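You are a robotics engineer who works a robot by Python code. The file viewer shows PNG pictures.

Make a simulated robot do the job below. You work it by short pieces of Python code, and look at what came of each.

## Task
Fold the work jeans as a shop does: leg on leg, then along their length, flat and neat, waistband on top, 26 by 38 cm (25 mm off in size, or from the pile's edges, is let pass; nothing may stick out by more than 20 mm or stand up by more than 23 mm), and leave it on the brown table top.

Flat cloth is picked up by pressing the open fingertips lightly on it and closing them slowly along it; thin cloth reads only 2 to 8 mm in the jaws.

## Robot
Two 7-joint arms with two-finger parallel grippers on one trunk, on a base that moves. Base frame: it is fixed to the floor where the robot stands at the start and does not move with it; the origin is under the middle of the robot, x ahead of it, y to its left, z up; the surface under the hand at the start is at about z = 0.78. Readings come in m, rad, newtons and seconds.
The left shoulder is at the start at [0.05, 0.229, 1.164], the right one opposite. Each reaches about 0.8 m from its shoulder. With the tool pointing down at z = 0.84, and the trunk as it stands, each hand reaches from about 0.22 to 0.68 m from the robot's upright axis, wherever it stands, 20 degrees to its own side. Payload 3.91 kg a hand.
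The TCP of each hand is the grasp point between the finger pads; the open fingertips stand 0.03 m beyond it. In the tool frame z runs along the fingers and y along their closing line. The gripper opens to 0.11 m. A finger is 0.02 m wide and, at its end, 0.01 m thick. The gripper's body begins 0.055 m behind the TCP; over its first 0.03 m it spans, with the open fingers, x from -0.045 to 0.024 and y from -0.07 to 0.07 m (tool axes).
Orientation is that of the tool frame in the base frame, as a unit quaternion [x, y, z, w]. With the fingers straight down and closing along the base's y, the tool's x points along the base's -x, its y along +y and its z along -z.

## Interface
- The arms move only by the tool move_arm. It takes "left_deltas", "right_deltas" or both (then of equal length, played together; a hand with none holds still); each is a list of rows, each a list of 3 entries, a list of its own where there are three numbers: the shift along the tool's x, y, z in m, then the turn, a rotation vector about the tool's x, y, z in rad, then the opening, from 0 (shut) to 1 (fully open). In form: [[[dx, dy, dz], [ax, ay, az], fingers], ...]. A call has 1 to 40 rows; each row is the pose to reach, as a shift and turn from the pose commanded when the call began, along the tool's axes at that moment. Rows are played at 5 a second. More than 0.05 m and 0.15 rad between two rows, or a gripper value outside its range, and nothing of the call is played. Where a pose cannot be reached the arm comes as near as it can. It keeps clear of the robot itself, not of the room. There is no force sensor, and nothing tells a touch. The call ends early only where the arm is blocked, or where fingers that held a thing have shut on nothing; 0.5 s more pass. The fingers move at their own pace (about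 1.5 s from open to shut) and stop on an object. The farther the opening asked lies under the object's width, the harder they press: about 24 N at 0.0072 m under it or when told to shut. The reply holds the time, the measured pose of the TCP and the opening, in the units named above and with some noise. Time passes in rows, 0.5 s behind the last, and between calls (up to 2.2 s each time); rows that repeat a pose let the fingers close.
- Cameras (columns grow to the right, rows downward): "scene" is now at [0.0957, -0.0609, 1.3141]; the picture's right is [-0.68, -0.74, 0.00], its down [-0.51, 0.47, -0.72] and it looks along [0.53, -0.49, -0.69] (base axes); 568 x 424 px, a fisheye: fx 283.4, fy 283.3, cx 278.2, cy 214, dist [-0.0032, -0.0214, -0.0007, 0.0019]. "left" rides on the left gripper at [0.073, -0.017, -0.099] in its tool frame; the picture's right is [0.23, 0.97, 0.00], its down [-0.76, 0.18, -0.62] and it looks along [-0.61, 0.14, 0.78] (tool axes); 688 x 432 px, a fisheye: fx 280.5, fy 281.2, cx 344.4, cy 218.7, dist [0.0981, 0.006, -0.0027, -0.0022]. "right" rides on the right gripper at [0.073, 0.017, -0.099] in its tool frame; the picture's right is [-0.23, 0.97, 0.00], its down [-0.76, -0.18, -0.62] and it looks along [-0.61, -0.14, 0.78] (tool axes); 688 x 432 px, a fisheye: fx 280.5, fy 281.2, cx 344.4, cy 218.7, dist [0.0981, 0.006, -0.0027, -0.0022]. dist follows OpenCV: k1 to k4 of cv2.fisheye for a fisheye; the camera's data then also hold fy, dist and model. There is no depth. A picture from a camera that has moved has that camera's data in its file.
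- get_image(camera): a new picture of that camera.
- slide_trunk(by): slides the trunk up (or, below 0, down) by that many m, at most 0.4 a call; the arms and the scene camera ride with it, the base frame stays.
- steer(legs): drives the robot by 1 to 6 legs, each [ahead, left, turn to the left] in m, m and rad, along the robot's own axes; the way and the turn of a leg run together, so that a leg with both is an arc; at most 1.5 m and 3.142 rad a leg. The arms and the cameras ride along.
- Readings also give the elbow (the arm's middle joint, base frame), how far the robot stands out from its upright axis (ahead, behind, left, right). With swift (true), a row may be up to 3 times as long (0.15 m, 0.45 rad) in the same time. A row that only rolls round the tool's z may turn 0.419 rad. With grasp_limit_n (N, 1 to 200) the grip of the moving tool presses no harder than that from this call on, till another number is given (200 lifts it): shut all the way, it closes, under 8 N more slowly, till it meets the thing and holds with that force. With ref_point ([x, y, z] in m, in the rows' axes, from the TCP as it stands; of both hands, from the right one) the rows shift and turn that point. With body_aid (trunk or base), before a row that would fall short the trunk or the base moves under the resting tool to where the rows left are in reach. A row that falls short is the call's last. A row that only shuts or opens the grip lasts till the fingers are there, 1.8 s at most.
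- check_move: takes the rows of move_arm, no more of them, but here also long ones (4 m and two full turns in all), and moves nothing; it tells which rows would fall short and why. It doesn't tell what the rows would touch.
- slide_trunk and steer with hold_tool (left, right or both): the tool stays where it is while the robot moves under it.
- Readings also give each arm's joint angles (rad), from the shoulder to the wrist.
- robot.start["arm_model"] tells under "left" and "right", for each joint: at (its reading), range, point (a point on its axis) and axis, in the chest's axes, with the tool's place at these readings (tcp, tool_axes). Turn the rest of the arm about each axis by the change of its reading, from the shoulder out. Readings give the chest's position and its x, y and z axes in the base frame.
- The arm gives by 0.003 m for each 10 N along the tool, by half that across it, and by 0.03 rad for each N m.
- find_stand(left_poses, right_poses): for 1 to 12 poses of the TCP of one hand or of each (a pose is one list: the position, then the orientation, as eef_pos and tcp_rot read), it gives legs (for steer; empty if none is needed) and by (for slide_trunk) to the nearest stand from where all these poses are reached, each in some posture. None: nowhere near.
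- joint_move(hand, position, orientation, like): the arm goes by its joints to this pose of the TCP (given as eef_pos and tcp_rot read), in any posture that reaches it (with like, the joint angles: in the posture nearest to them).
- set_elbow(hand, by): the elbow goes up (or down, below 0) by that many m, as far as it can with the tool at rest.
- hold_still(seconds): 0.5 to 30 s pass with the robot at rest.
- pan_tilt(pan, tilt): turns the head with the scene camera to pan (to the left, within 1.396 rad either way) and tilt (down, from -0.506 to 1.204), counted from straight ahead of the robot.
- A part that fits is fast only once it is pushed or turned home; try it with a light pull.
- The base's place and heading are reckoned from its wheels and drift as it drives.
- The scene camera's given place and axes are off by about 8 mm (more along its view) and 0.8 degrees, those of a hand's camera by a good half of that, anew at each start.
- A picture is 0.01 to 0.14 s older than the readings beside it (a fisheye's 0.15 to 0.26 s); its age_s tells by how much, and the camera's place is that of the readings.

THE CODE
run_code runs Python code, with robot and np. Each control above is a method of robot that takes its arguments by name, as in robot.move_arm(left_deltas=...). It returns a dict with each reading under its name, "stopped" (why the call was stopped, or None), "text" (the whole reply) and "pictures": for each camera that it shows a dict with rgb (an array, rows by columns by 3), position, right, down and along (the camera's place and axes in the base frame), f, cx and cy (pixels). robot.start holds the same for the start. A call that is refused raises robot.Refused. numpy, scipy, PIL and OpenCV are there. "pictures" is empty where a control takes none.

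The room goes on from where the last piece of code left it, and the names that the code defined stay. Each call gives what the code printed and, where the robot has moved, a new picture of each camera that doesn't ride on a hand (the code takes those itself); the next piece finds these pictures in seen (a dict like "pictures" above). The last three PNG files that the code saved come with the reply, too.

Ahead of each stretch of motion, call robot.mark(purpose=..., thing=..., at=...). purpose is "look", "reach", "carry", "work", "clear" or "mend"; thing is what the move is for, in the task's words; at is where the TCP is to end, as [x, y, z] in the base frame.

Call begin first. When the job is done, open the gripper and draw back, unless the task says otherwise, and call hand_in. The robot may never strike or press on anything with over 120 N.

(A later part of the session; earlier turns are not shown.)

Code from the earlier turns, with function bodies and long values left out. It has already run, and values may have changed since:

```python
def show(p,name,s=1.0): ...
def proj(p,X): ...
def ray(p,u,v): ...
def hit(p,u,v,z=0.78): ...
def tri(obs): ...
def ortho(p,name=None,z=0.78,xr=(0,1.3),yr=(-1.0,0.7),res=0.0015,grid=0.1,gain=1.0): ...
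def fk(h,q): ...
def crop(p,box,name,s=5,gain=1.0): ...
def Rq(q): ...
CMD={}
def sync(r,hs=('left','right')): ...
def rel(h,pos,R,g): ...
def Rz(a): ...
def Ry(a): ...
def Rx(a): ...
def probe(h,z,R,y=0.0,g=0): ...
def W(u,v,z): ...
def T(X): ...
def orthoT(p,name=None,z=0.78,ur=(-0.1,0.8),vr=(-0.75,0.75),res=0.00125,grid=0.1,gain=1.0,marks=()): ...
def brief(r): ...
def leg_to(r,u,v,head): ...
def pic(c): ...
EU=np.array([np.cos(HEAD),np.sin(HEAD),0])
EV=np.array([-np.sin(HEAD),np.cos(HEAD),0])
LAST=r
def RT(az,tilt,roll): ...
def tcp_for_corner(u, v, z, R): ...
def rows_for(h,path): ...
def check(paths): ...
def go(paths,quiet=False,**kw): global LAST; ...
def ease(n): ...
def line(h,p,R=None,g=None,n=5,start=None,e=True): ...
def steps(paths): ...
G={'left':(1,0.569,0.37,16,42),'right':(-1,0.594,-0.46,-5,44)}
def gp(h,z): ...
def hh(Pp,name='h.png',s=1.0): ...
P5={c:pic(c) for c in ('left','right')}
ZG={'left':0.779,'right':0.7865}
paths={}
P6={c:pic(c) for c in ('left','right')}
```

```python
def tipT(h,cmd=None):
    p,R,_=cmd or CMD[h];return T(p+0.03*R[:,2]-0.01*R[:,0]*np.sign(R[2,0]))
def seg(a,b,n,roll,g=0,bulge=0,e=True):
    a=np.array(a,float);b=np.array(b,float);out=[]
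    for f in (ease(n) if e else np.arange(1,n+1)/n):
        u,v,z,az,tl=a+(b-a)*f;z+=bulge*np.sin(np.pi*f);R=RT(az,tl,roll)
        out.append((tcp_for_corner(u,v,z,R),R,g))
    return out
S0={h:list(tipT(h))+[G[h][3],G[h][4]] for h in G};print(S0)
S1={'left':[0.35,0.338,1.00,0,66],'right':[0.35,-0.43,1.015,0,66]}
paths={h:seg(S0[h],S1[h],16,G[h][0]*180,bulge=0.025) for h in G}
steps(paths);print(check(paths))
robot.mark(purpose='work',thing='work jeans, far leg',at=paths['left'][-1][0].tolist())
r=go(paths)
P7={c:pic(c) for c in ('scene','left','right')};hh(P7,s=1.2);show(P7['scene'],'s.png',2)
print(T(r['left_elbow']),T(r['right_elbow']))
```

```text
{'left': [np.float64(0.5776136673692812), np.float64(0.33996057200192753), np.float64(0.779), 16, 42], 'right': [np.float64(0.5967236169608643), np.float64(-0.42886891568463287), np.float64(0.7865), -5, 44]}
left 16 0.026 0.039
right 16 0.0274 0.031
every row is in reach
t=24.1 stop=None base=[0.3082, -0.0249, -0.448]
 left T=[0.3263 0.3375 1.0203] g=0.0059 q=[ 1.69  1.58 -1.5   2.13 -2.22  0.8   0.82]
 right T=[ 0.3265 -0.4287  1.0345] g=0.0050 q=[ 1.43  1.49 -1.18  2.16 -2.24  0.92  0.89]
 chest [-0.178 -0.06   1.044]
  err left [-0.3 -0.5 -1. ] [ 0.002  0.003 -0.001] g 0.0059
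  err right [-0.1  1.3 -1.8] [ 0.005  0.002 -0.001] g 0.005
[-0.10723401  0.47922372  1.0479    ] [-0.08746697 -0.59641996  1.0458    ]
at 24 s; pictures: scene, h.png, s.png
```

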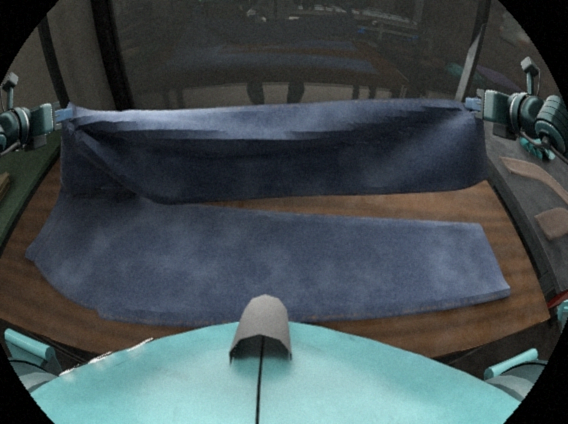

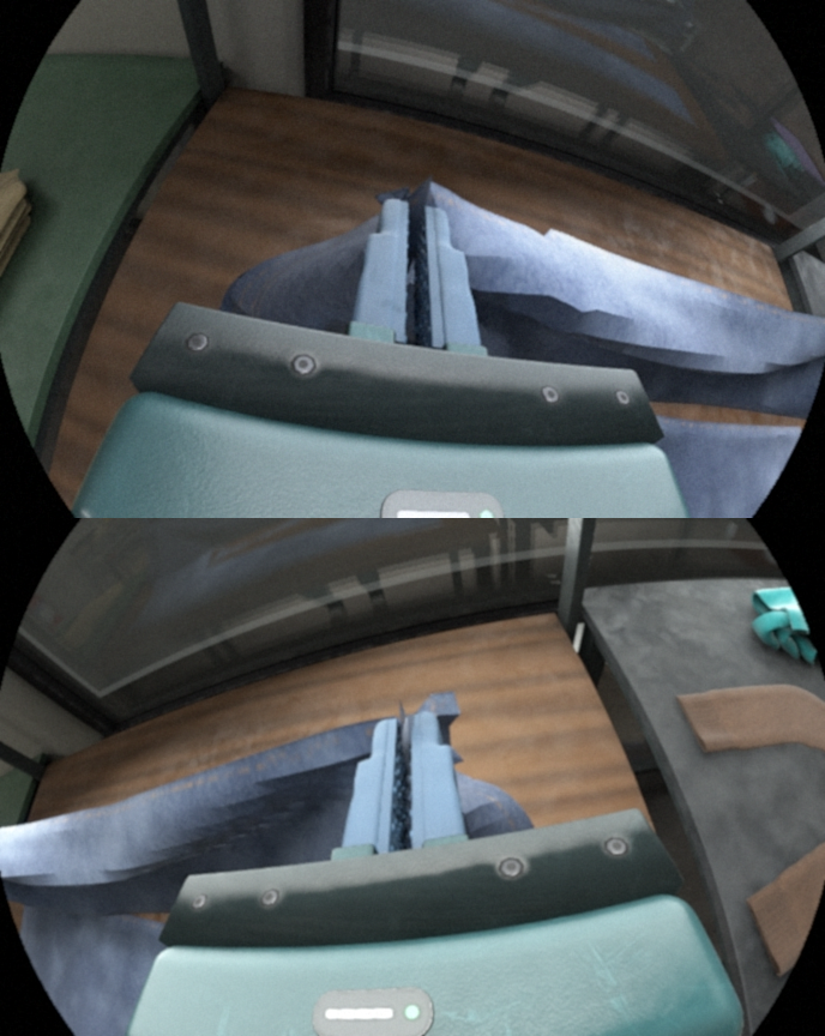

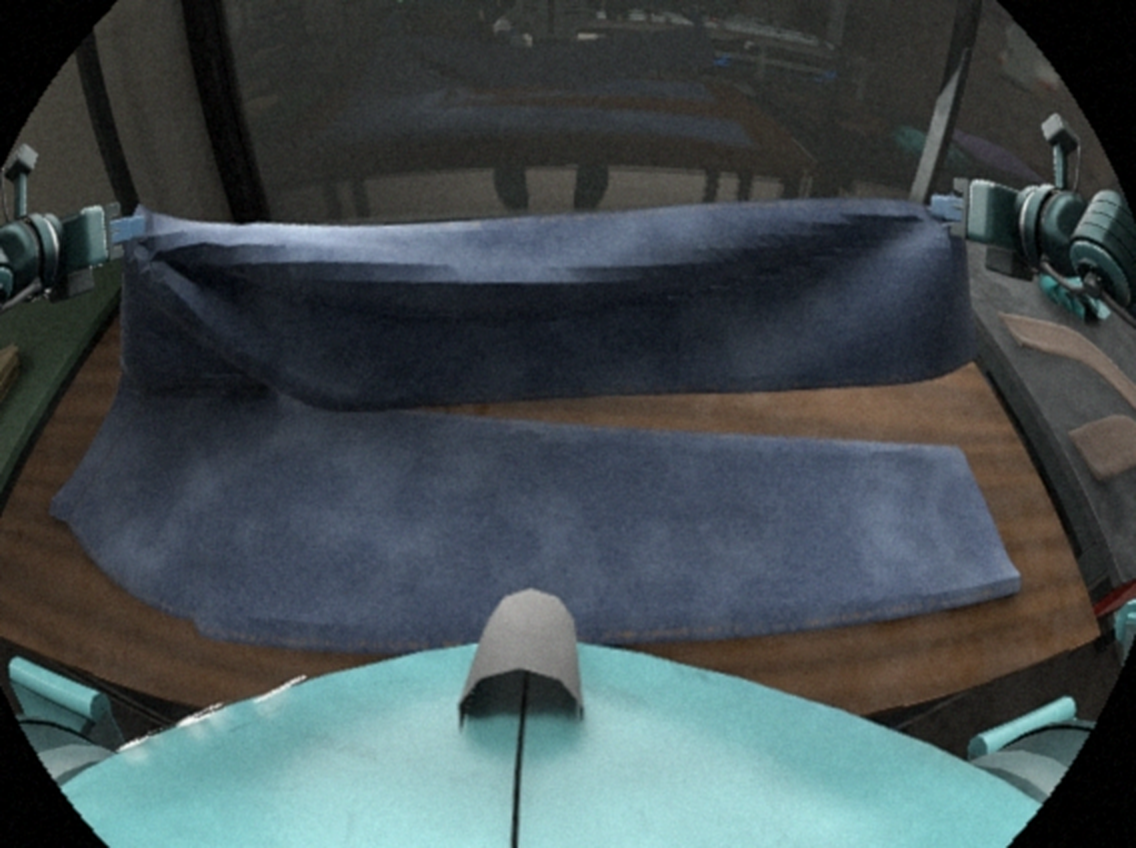

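```python
S2={'left':[0.228,0.341,0.89,-4,86],'right':[0.208,-0.433,0.89,0,86]}
paths={h:seg(S1[h],S2[h],11,G[h][0]*180,bulge=0.008) for h in G}
steps(paths);print(check(paths))
robot.mark(purpose='work',thing='work jeans, far leg',at=paths['left'][-1][0].tolist())
r=go(paths)
P8={c:pic(c) for c in ('scene','left','right')};hh(P8,s=1.2);show(P8['scene'],'s.png',2)
print(T(r['left_elbow']),T(r['right_elbow']))
orthoT(P8['scene'],'a.png',z=0.795,gain=1.6);
```

```text
left 11 0.0201 0.04
right 11 0.0229 0.04
right hand would fall short: row 8, 9, 10 (row 8: joint 4, 5 at its end (1 is at the shoulder); short by 0.011 m and 0.017 rad; another posture of the arm reaches the last pose; with body_aid the robot looks for a place from which the rows are in reach)
t=28.8 stop=None base=[0.3082, -0.0249, -0.448]
 left T=[0.2277 0.3412 0.9348] g=0.0059 q=[ 2.16  2.14 -2.31  2.4  -2.87  0.38  0.94]
 right T=[ 0.2206 -0.4323  0.9443] g=0.0050 q=[ 2.35  2.17 -2.44  2.51 -2.85  0.61  0.87]
 chest [-0.178 -0.06   1.045]
  err left [28.9 -1.8 32.7] [0.006 0.078 0.017] g 0.0059
  err right [41.8  0.7 42.2] [-0.002  0.101  0.005] g 0.005
!! None time: 28.8
left_eef_pos: [0.8491, 0.1606, 0.9348]
left_tcp_rot: [0.734, -0.188, 0.633, 0.161]
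left_gripper_width: 0.0059
left_joint angles: [2.161, 2.143, -2.307, 2.395, -2.869, 0.379, 0.937]
left_elbow: [0.4631, 0.4542, 0.9472]
right_eef_pos: [0.5078, -0.5336, 0.9443]
right_tcp_rot: [0.746, -0.167, 0.628, 0.142]
right_gripper_width: 0.005
right_joint angles: [2.354, 2.175, -2.443, 2.51, -2.85, 0.613, 0.873]
right_elbow: [0.0438, -0.442, 0.917]
right hand out of reach, approached as far as the arm can: row 8 (row 8: joint 4, 5 at its end (1 is at the shoulder); short by 0.011 m and 0.017 rad)
left joints allow a turn about the tool's z of: [3.84, -2.967]
right joints allow a turn about the tool's z of: [2.793, -3.84]
trunk travel left (down, up): [-0.264, 0.239]
robot x, y, heading: [0.3082, -0.0249, -0.448]
stands out: [0.44, 0.3, 0.56, 0.56]
chest position: [0.3097, -0.0252, 1.0447]
chest axes: [[0.8992, -0.4375, -0.0002], [0.4375, 0.8992, 0.0], [0.0002, -0.0001, 1.0]]
head pan, tilt: [0.0, 0.85]
[-0.24733867  0.43879151  0.9472    ] [-0.23737593 -0.55059601  0.917     ]
at 29 s; pictures: scene, h.png, s.png, a.png
```

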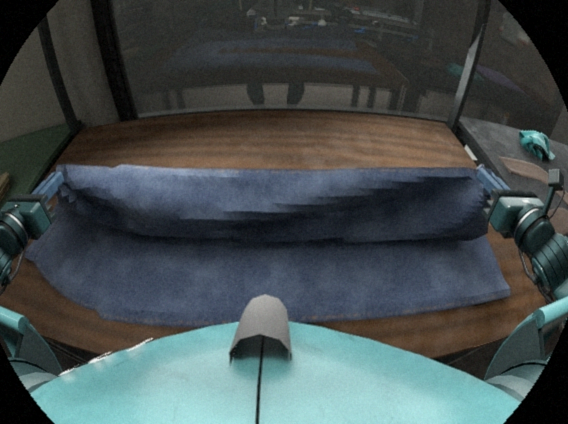

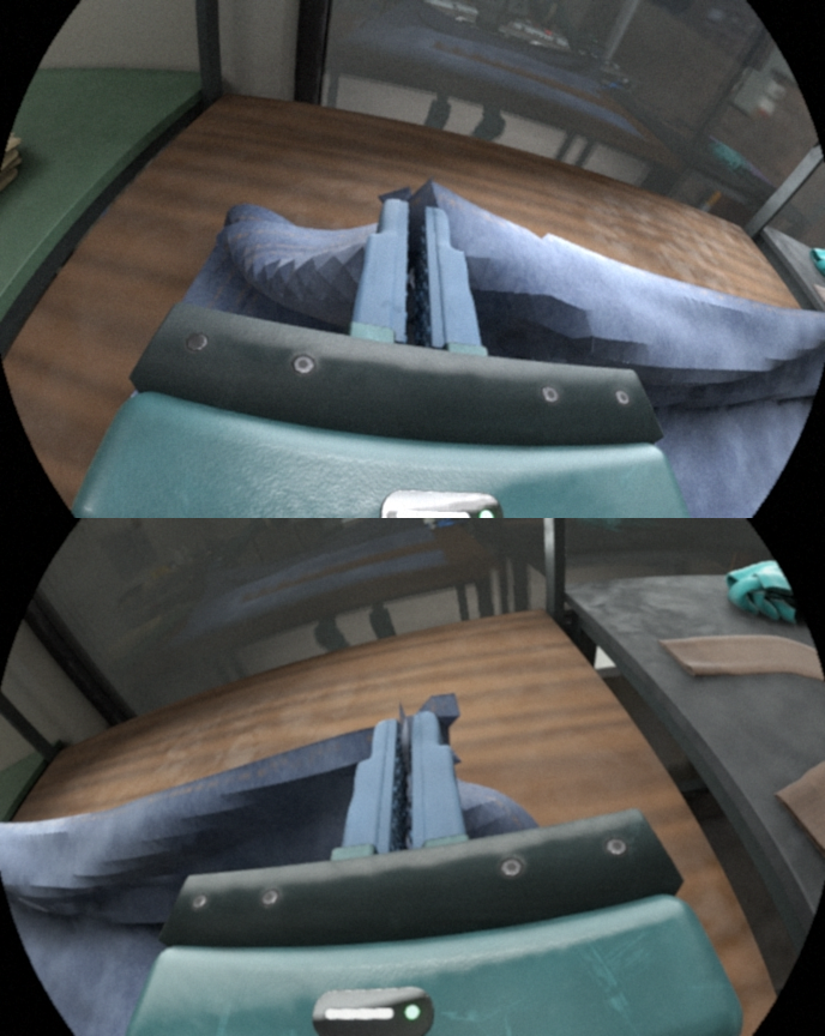

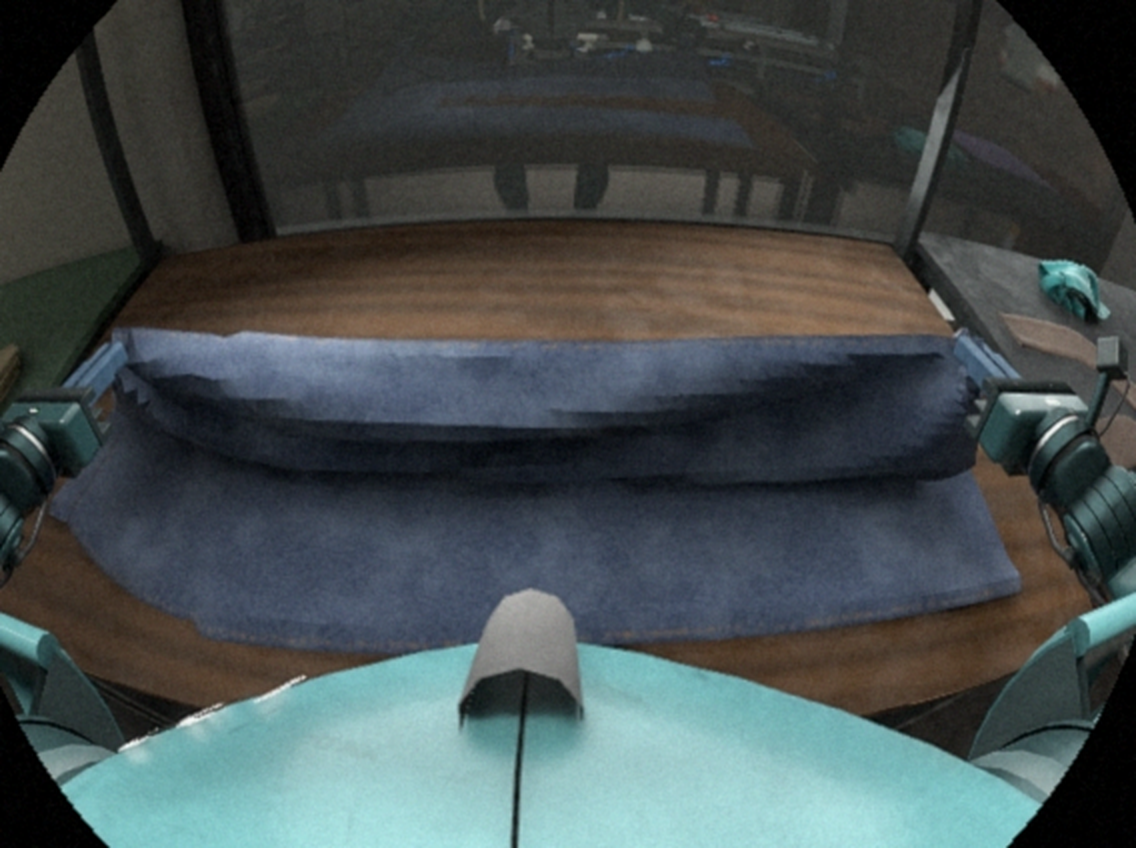

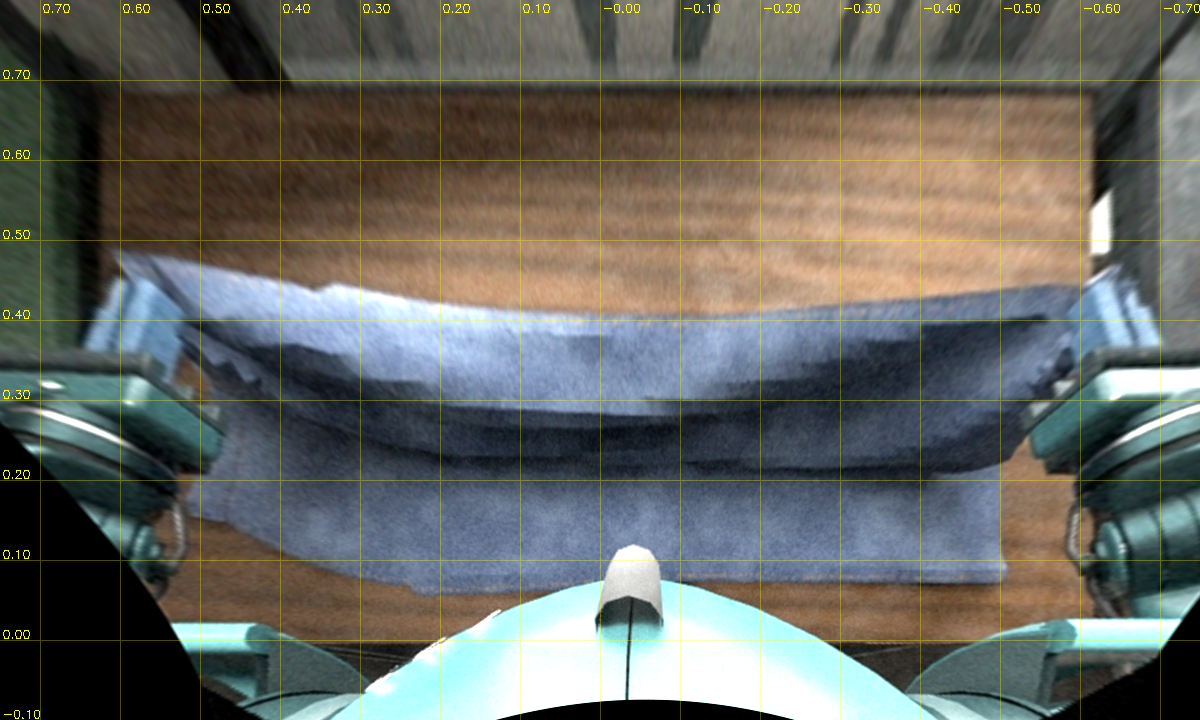

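```python
robot.mark(purpose='work',thing='work jeans, far leg',at=LAST['left_eef_pos'])
r=robot.steer(legs=[[-0.17,0,0]],hold_tool='both');LAST=r;brief(r);print(r['text'][-400:])
sync(r);CMD['left'][2]=0;CMD['right'][2]=0
print(T(r['left_elbow']),T(r['right_elbow']))
P9={c:pic(c) for c in ('scene','left','right')};show(P9['scene'],'s.png',2)
def tilt_az(R):
    z=R[:,2];return np.rad2deg(np.arctan2(z@EV,z@EU)),np.rad2deg(np.arccos(-z[2]))
S2={h:list(tipT(h))+list(tilt_az(CMD[h][1])) for h in G};print(S2)
S3={'left':[0.165,0.341,0.85,-5,86],'right':[0.15,-0.433,0.85,0,86]}
paths={h:seg(S2[h],S3[h],8,G[h][0]*180,bulge=0.005) for h in G}
steps(paths);print(check(paths))
```

```text
t=29.9 stop=None base=[0.2892, -0.0135, -0.455]
 left T=[0.2258 0.3414 0.9345] g=0.0059 q=[ 2.26  2.09 -2.38  2.35 -2.88  0.41  0.96]
 right T=[ 0.2187 -0.4334  0.945 ] g=0.0050 q=[ 2.47  2.12 -2.53  2.46 -2.86  0.64  0.89]
 chest [-0.199 -0.06   1.044]
 angles: [2.468, 2.124, -2.532, 2.459, -2.855, 0.641, 0.887]
right_elbow: [0.043, -0.45, 0.914]
trunk travel left (down, up): [-0.264, 0.239]
robot x, y, heading: [0.2892, -0.0135, -0.455]
stands out: [0.45, 0.3, 0.57, 0.57]
chest position: [0.2906, -0.0158, 1.0437]
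chest axes: [[0.899, -0.4379, 0.0006], [0.4379, 0.899, -0.0001], [-0.0005, 0.0003, 1.0]]
head pan, tilt: [0.0, 0.85]
cut short: leg 1
[-0.24538893  0.44605089  0.9431    ] [-0.23463409 -0.55815394  0.914     ]
{'left': [np.float64(0.25397876841678224), np.float64(0.33995741555690523), np.float64(0.9201462636763403), np.float64(-3.0081579872623543), np.float64(81.44042992438779)], 'right': [np.float64(0.24651707299881895), np.float64(-0.43340809198116353), np.float64(0.9300461647123321), np.float64(0.1308699620125181), np.float64(80.21336812819463)]}
left 8 0.0182 0.013
right 8 0.0202 0.016
right hand would fall short: row 6, 7, 8 (row 6: joint 2, 3, 4, 5 at its end (1 is at the shoulder); short by 0.008 m and 0.017 rad; another posture of the arm reaches the last pose; with body_aid the robot looks for a place from which the rows are in reach)
at 31 s; pictures: scene, s.png
```

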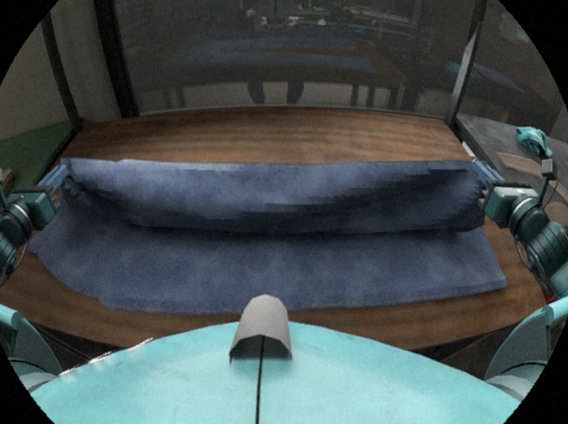

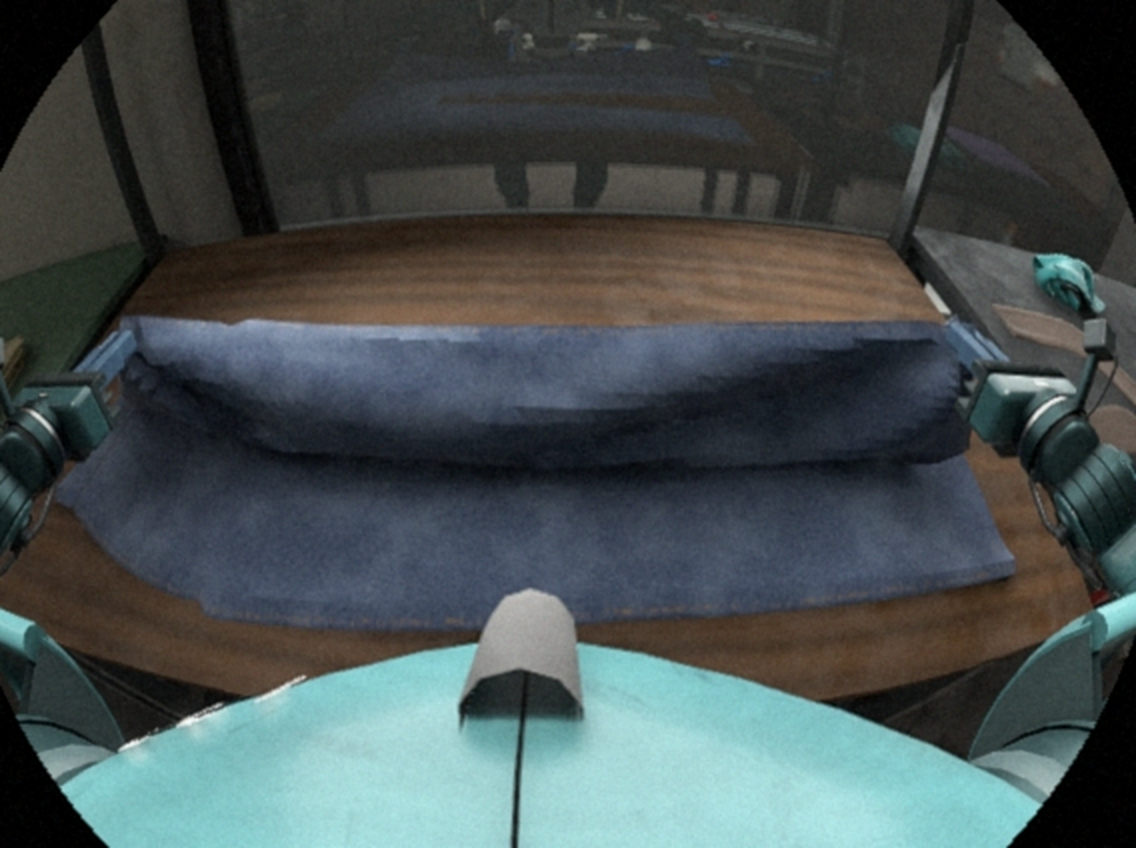

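```python
for tl in (65,72,80,86):
  for az in (0,12,24):
    S3={'left':[0.14,0.341,0.835,-5-az*0.5,tl],'right':[0.12,-0.433,0.835,az,tl]}
    paths={h:seg(S2[h],S3[h],10,G[h][0]*180,bulge=0.005) for h in G}
    print(tl,az,check(paths)[:260])
```

```text
65 0 right hand would fall short: row 3, 4, 5, 6, 7, 8, 9, 10 (row 3: joint 4 at its end (1 is at the shoulder); short by 0.007 m and 0.017 rad; the last pose is in reach with the trunk moved by 0.05 m; with body_aid the robot looks for a place from which the rows 
65 12 right hand would fall short: row 6, 7 (row 6: joint 4 at its end (1 is at the shoulder); short by 0.019 m and 0.035 rad; another posture of the arm reaches the last pose; with body_aid the robot looks for a place from which the rows are in reach)
65 24 every row is in reach
72 0 right hand would fall short: row 3, 4, 5, 6, 7, 8, 9, 10 (row 3: joint 4, 5 at its end (1 is at the shoulder); short by 0.005 m and 0.0 rad; the last pose is in reach with the trunk moved by 0.05 m; with body_aid the robot looks for a place from which the rows
72 12 every row is in reach
72 24 every row is in reach
80 0 right hand would fall short: row 4, 5, 6, 7, 8, 9, 10 (row 4: joint 4, 5 at its end (1 is at the shoulder); short by 0.019 m and 0.0 rad; the last pose is in reach with the trunk moved by 0.05 m; with body_aid the robot looks for a place from which the rows ar
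80 12 every row is in reach
80 24 every row is in reach
86 0 right hand would fall short: row 4, 5, 6, 7, 8, 9, 10 (row 4: joint 4, 5 at its end (1 is at the shoulder); short by 0.01 m and 0.0 rad; another posture of the arm reaches the last pose; with body_aid the robot looks for a place from which the rows are in reac
86 12 every row is in reach
86 24 every row is in reach
at 31 s; pictures: scene
```

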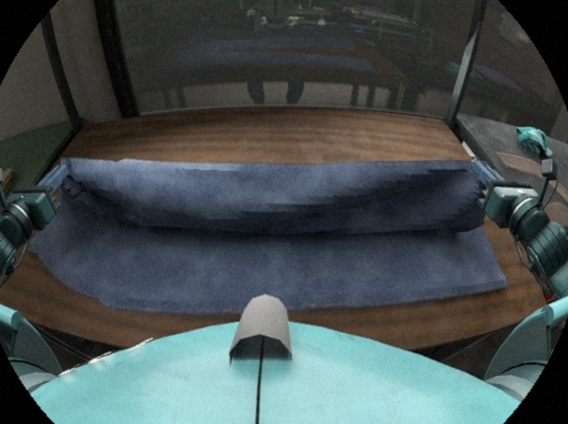

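```python
S3={'left':[0.16,0.341,0.85,-11,85],'right':[0.142,-0.433,0.85,14,85]}
paths={h:seg(S2[h],S3[h],9,G[h][0]*180,bulge=0.006) for h in G}
c=check(paths);print(c)
if c.startswith('every'):
    robot.mark(purpose='work',thing='work jeans, far leg',at=paths['left'][-1][0].tolist())
    r=go(paths)
    P9={c:pic(c) for c in ('scene','left','right')};hh(P9,s=1.2);show(P9['scene'],'s.png',2)
    print(T(r['left_elbow']),T(r['right_elbow']))
    orthoT(P9['scene'],'a.png',z=0.795,gain=1.6);
```

```text
every row is in reach
t=33.0 stop=None base=[0.2918, -0.0129, -0.455]
 left T=[0.1324 0.3463 0.8626] g=0.0058 q=[ 1.86  2.34 -2.37  2.31 -2.43 -0.19  0.28]
 right T=[ 0.1151 -0.4398  0.8626] g=0.0048 q=[ 1.78  2.33 -2.38  2.37 -2.34 -0.25  0.16]
 chest [-0.198 -0.059  1.043]
  err left [ 0.9 -0.3  0. ] [0.004 0.002 0.003] g 0.0058
  err right [1.3 0.2 0. ] [-0.003 -0.002 -0.006] g 0.0048
[-0.33943959  0.4018865   0.9719    ] [-0.3458841 -0.5226084  0.9879   ]
at 33 s; pictures: scene, h.png, s.png, a.png
```

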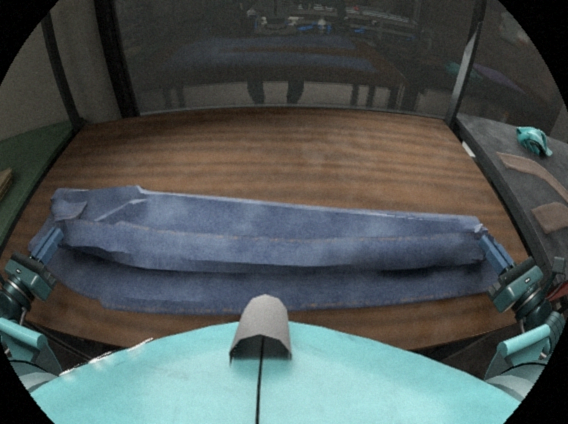

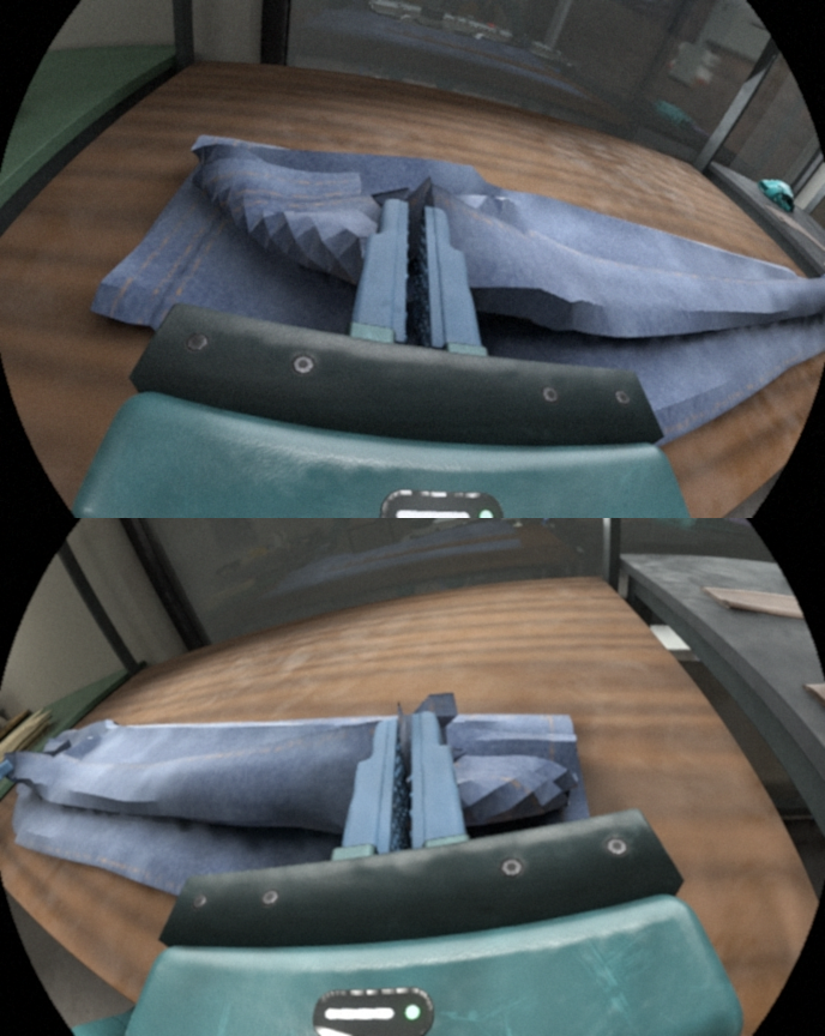

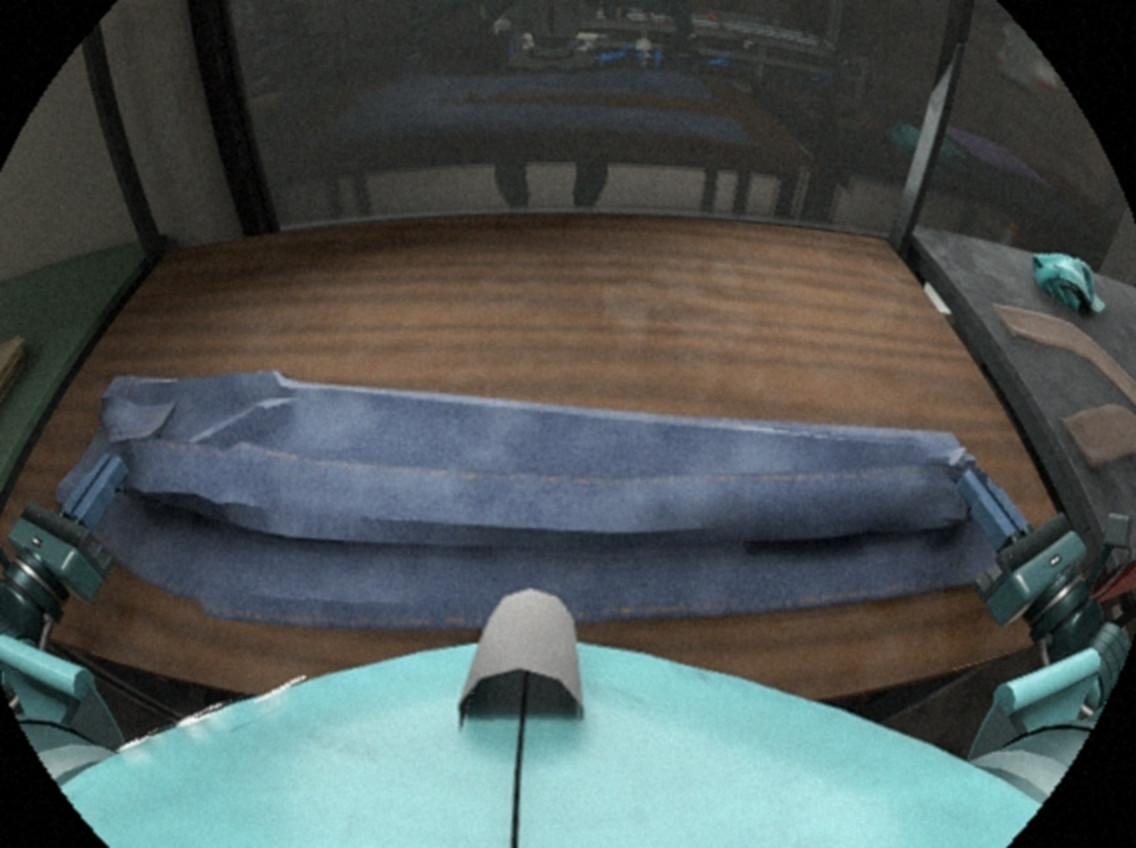

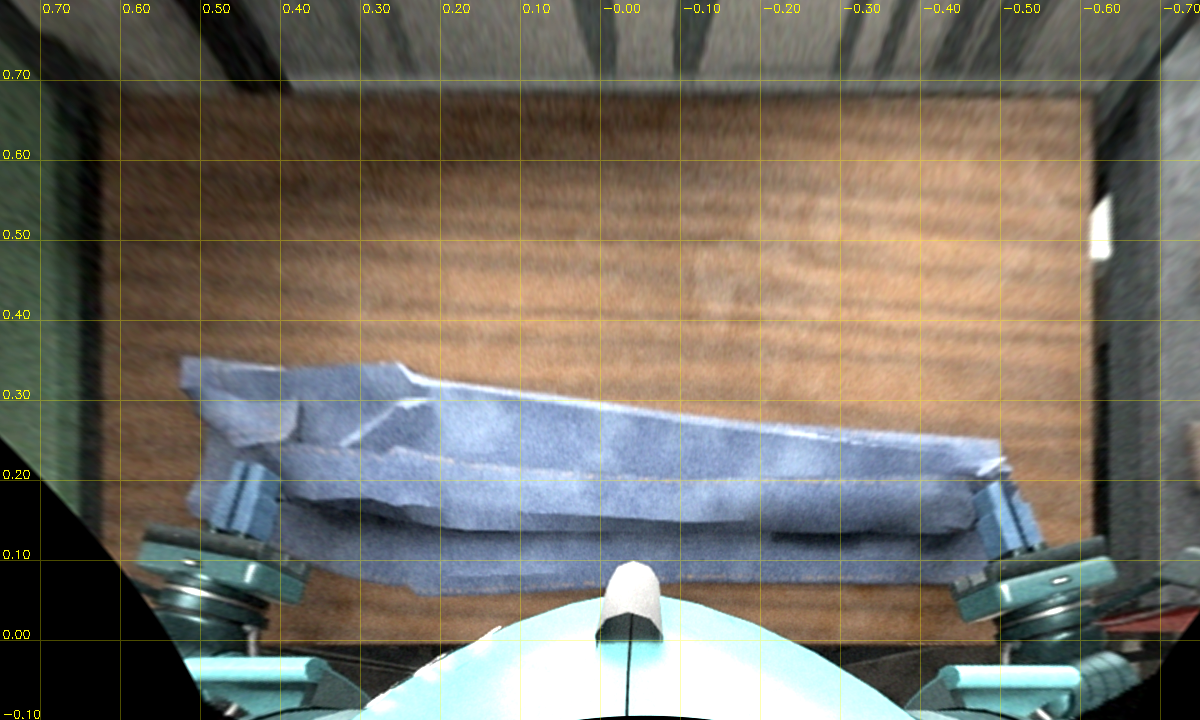

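```python
S4={'left':[0.138,0.347,0.838,-11,87],'right':[0.117,-0.440,0.838,12,87]}
paths={h:seg(S3[h],S4[h],5,G[h][0]*180) for h in G}
c=check(paths);print(c)
def look(zz=0.795,hs=1.2):
    Pp={c:pic(c) for c in ('scene','left','right')};hh(Pp,s=hs);show(Pp['scene'],'s.png',2)
    orthoT(Pp['scene'],'a.png',z=zz,gain=1.6,ur=(-0.05,0.5),vr=(-0.65,0.65),res=0.001)
    return Pp
if c.startswith('every'):
    robot.mark(purpose='work',thing='work jeans, far leg',at=paths['left'][-1][0].tolist())
    r=go(paths)
    P10=look()
```

```text
every row is in reach
t=34.5 stop=None base=[0.2918, -0.0129, -0.455]
 left T=[0.1104 0.3519 0.8494] g=0.0058 q=[ 1.72  2.32 -2.38  2.27 -2.31 -0.39  0.15]
 right T=[ 0.0901 -0.4457  0.8488] g=0.0048 q=[ 1.66  2.33 -2.42  2.34 -2.26 -0.43  0.03]
 chest [-0.198 -0.06   1.043]
  err left [ 1.3 -0.7 -0.2] [-0.     0.004 -0.002] g 0.0058
  err right [ 1.9  0.4 -0.8] [-0.001  0.001  0.003] g 0.0048
at 35 s; pictures: scene, h.png, s.png, a.png
```

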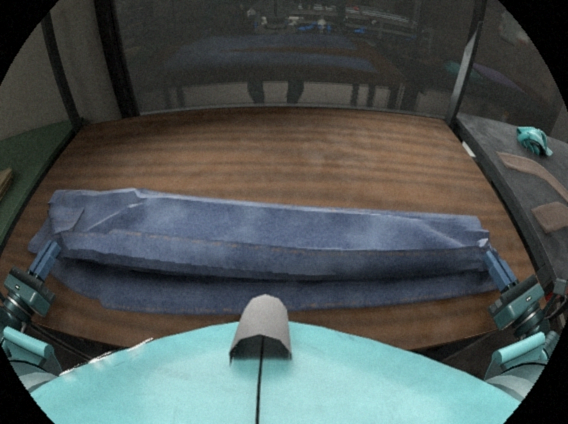

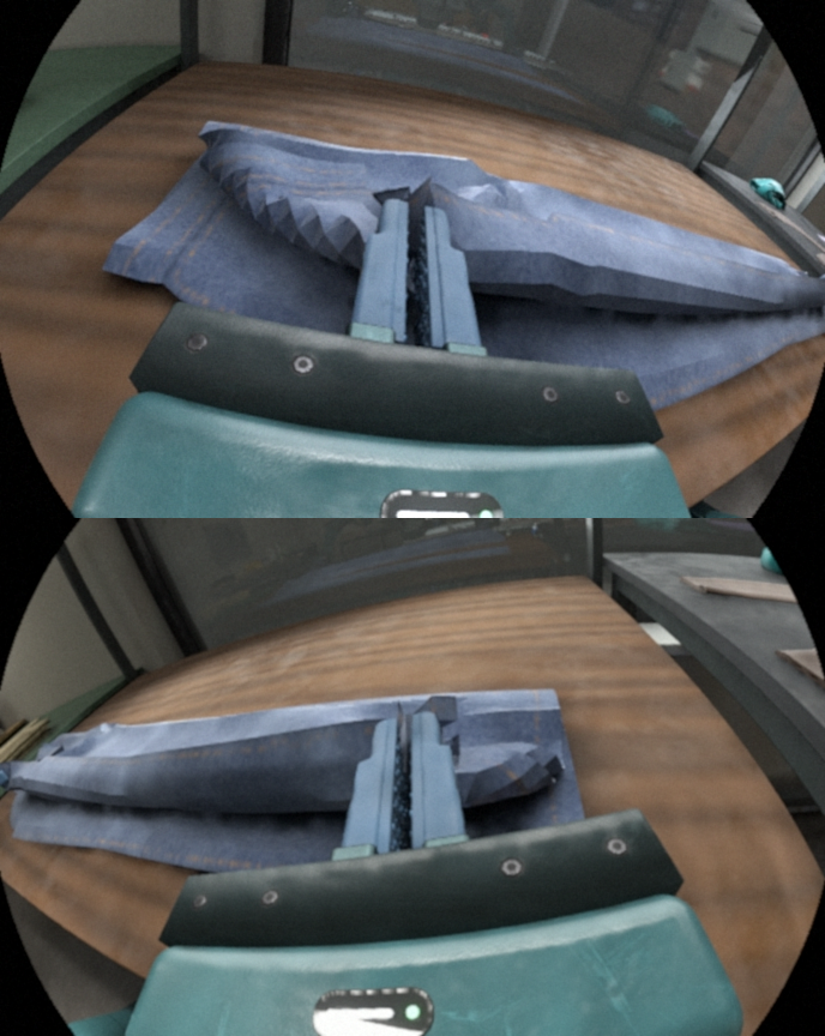

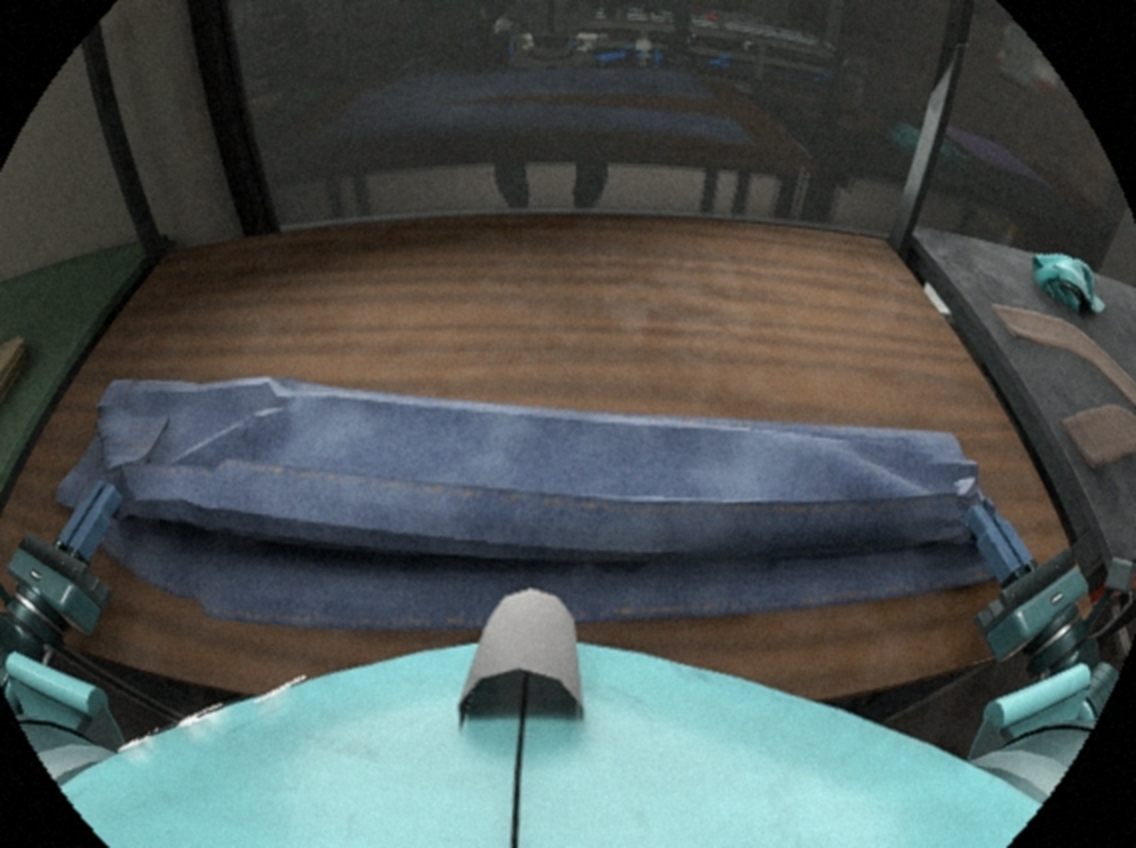

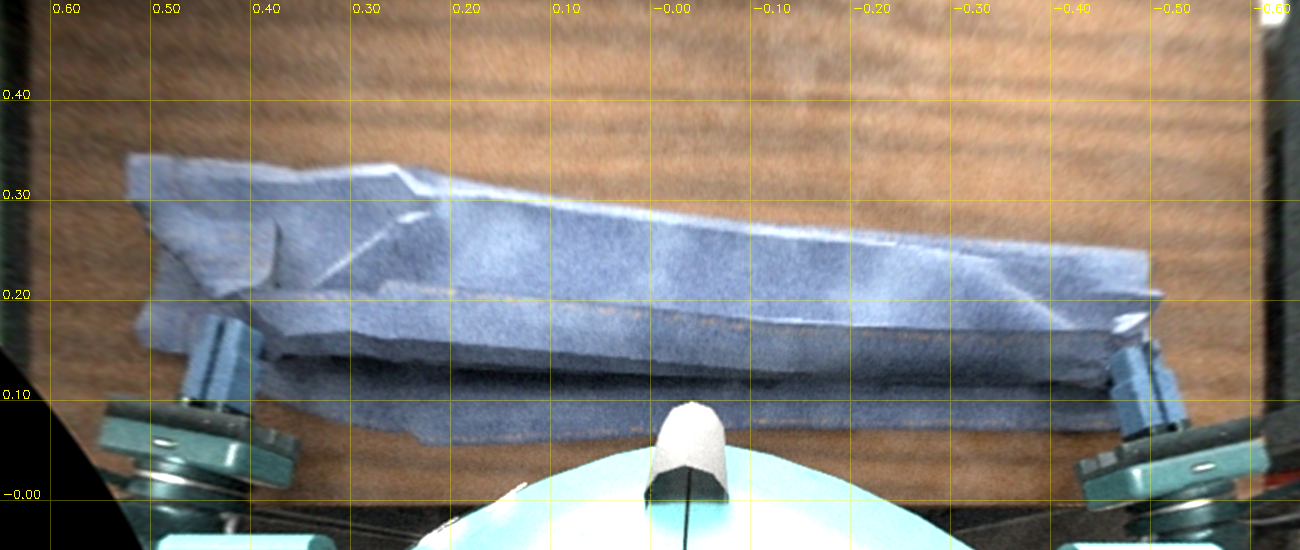

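```python
paths={h:[(CMD[h][0],CMD[h][1],g) for g in (0.15,0.3,0.45)] for h in G}
robot.mark(purpose='clear',thing='work jeans, far leg',at=paths['left'][-1][0].tolist())
r=go(paths)
P11=look()
```

```text
t=40.9 stop=None base=[0.2918, -0.0129, -0.455]
 left T=[0.1106 0.3527 0.8495] g=0.0498 q=[ 1.72  2.32 -2.38  2.26 -2.31 -0.39  0.15]
 right T=[ 0.0891 -0.4463  0.8493] g=0.0499 q=[ 1.66  2.33 -2.42  2.34 -2.26 -0.44  0.04]
 chest [-0.198 -0.06   1.043]
  err left [ 1.5  0.1 -0.1] [ 0.001  0.004 -0.001] g 0.0498
  err right [ 0.8 -0.2 -0.3] [-0.001  0.001  0.003] g 0.0499
at 41 s; pictures: scene, h.png, s.png, a.png
```

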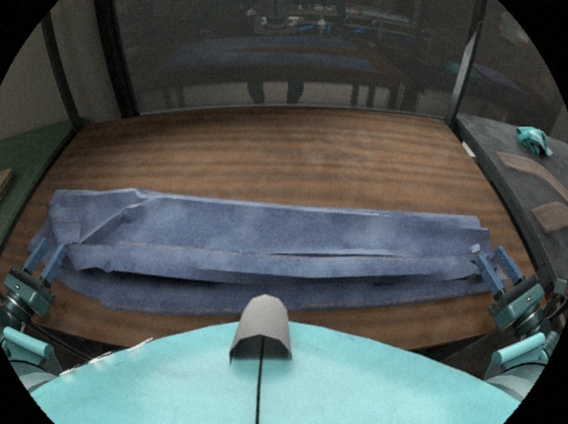

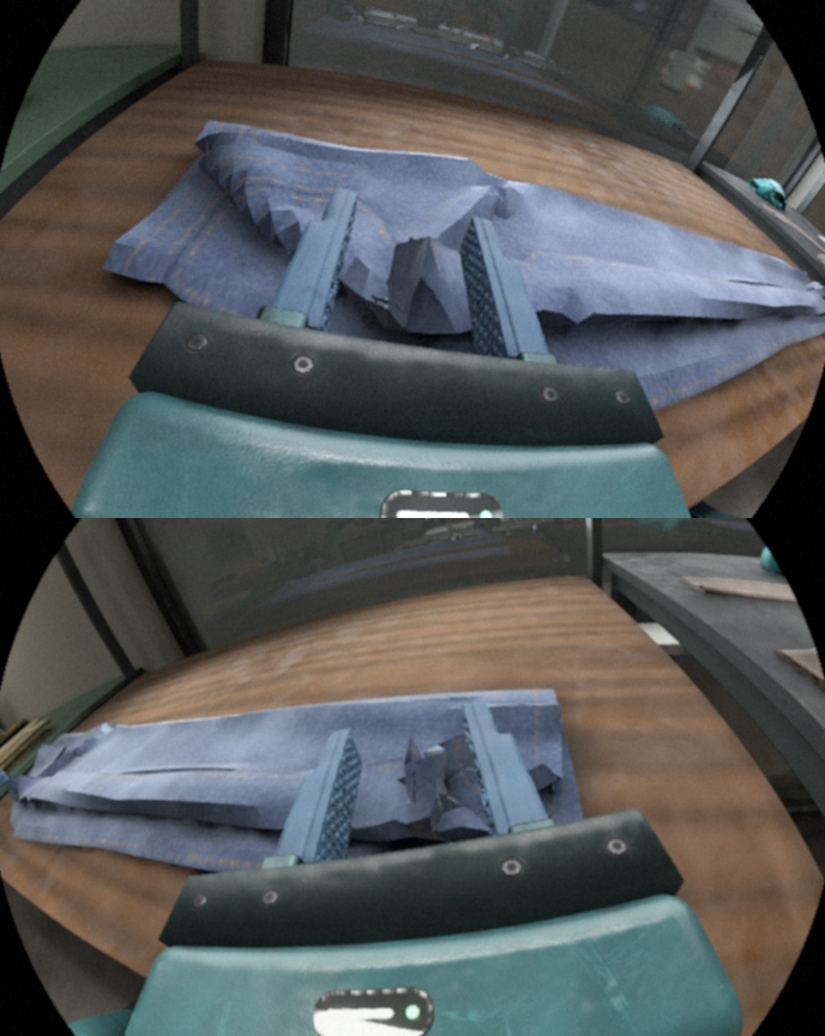

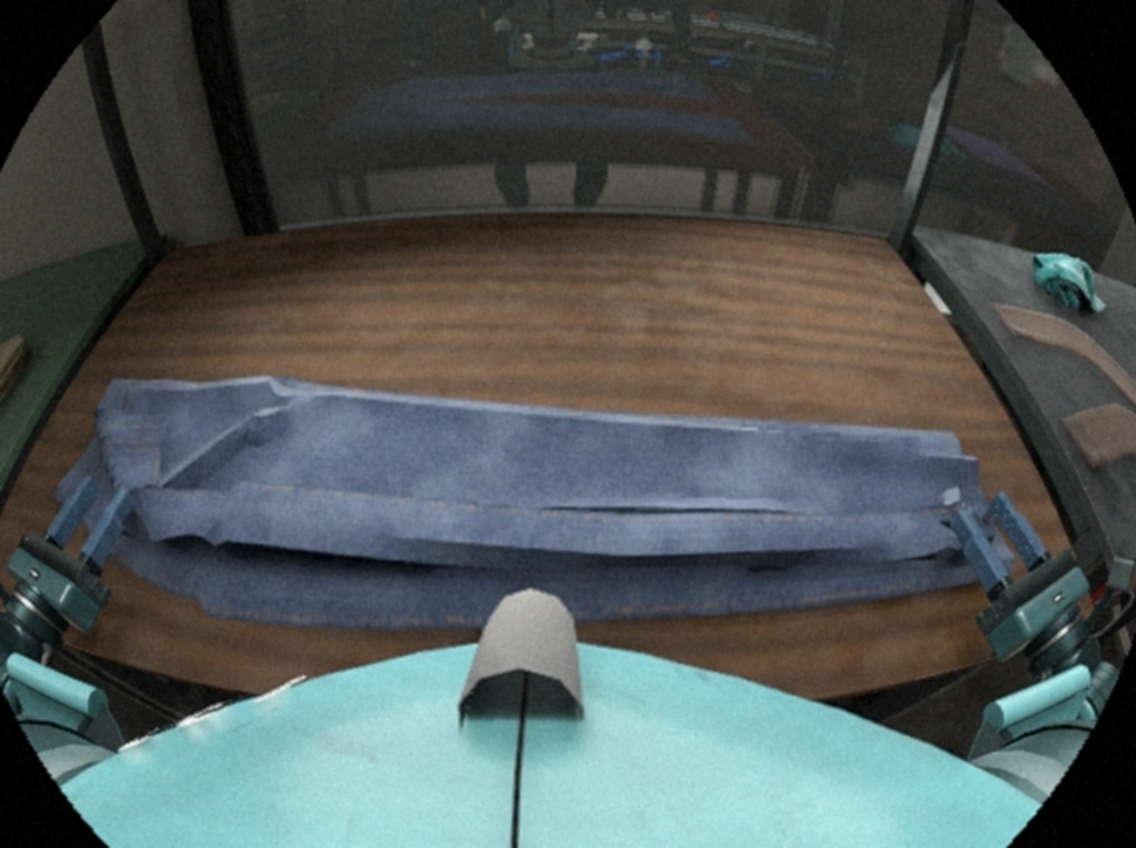

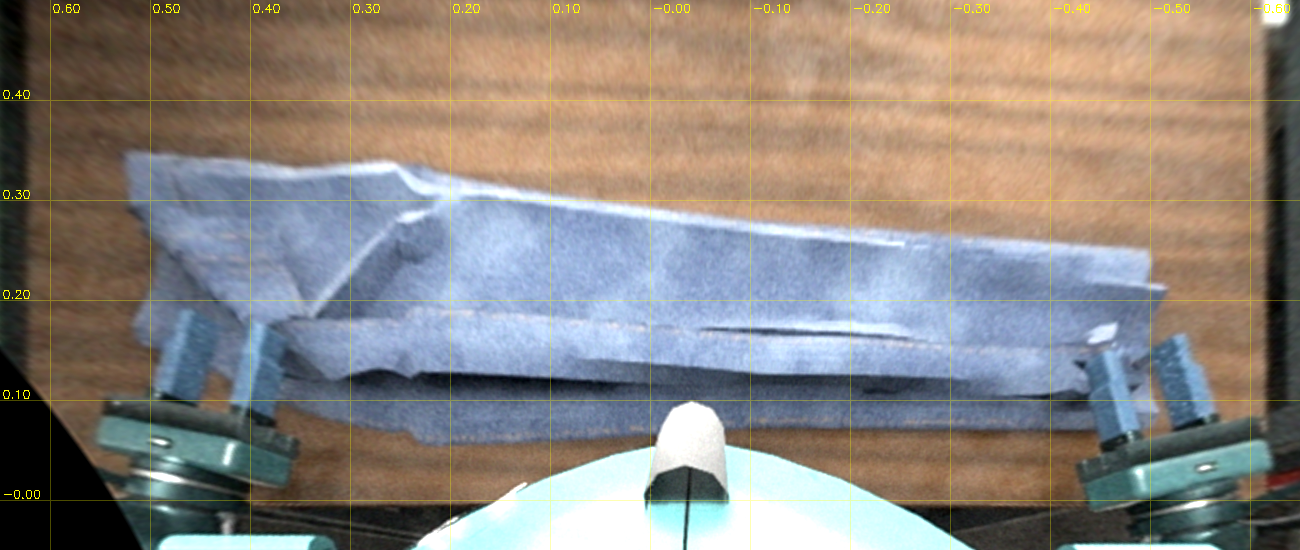

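```python
def avgpic(c,n=4):
    ps=[pic(c) for i in range(n)];p=dict(ps[-1]);p['rgb']=np.mean([q['rgb'] for q in ps],0).astype('u1');return p
P11={c:avgpic(c) for c in ('scene','left','right')}
crop(P11['left'],(70,80,520,330),'c1.png',3,1.2);crop(P11['right'],(200,120,520,330),'c2.png',4,1.2);crop(P11['scene'],(10,170,250,330),'c3.png',5,1.7)
```

```text
at 41 s; pictures: c1.png, c2.png, c3.png
```

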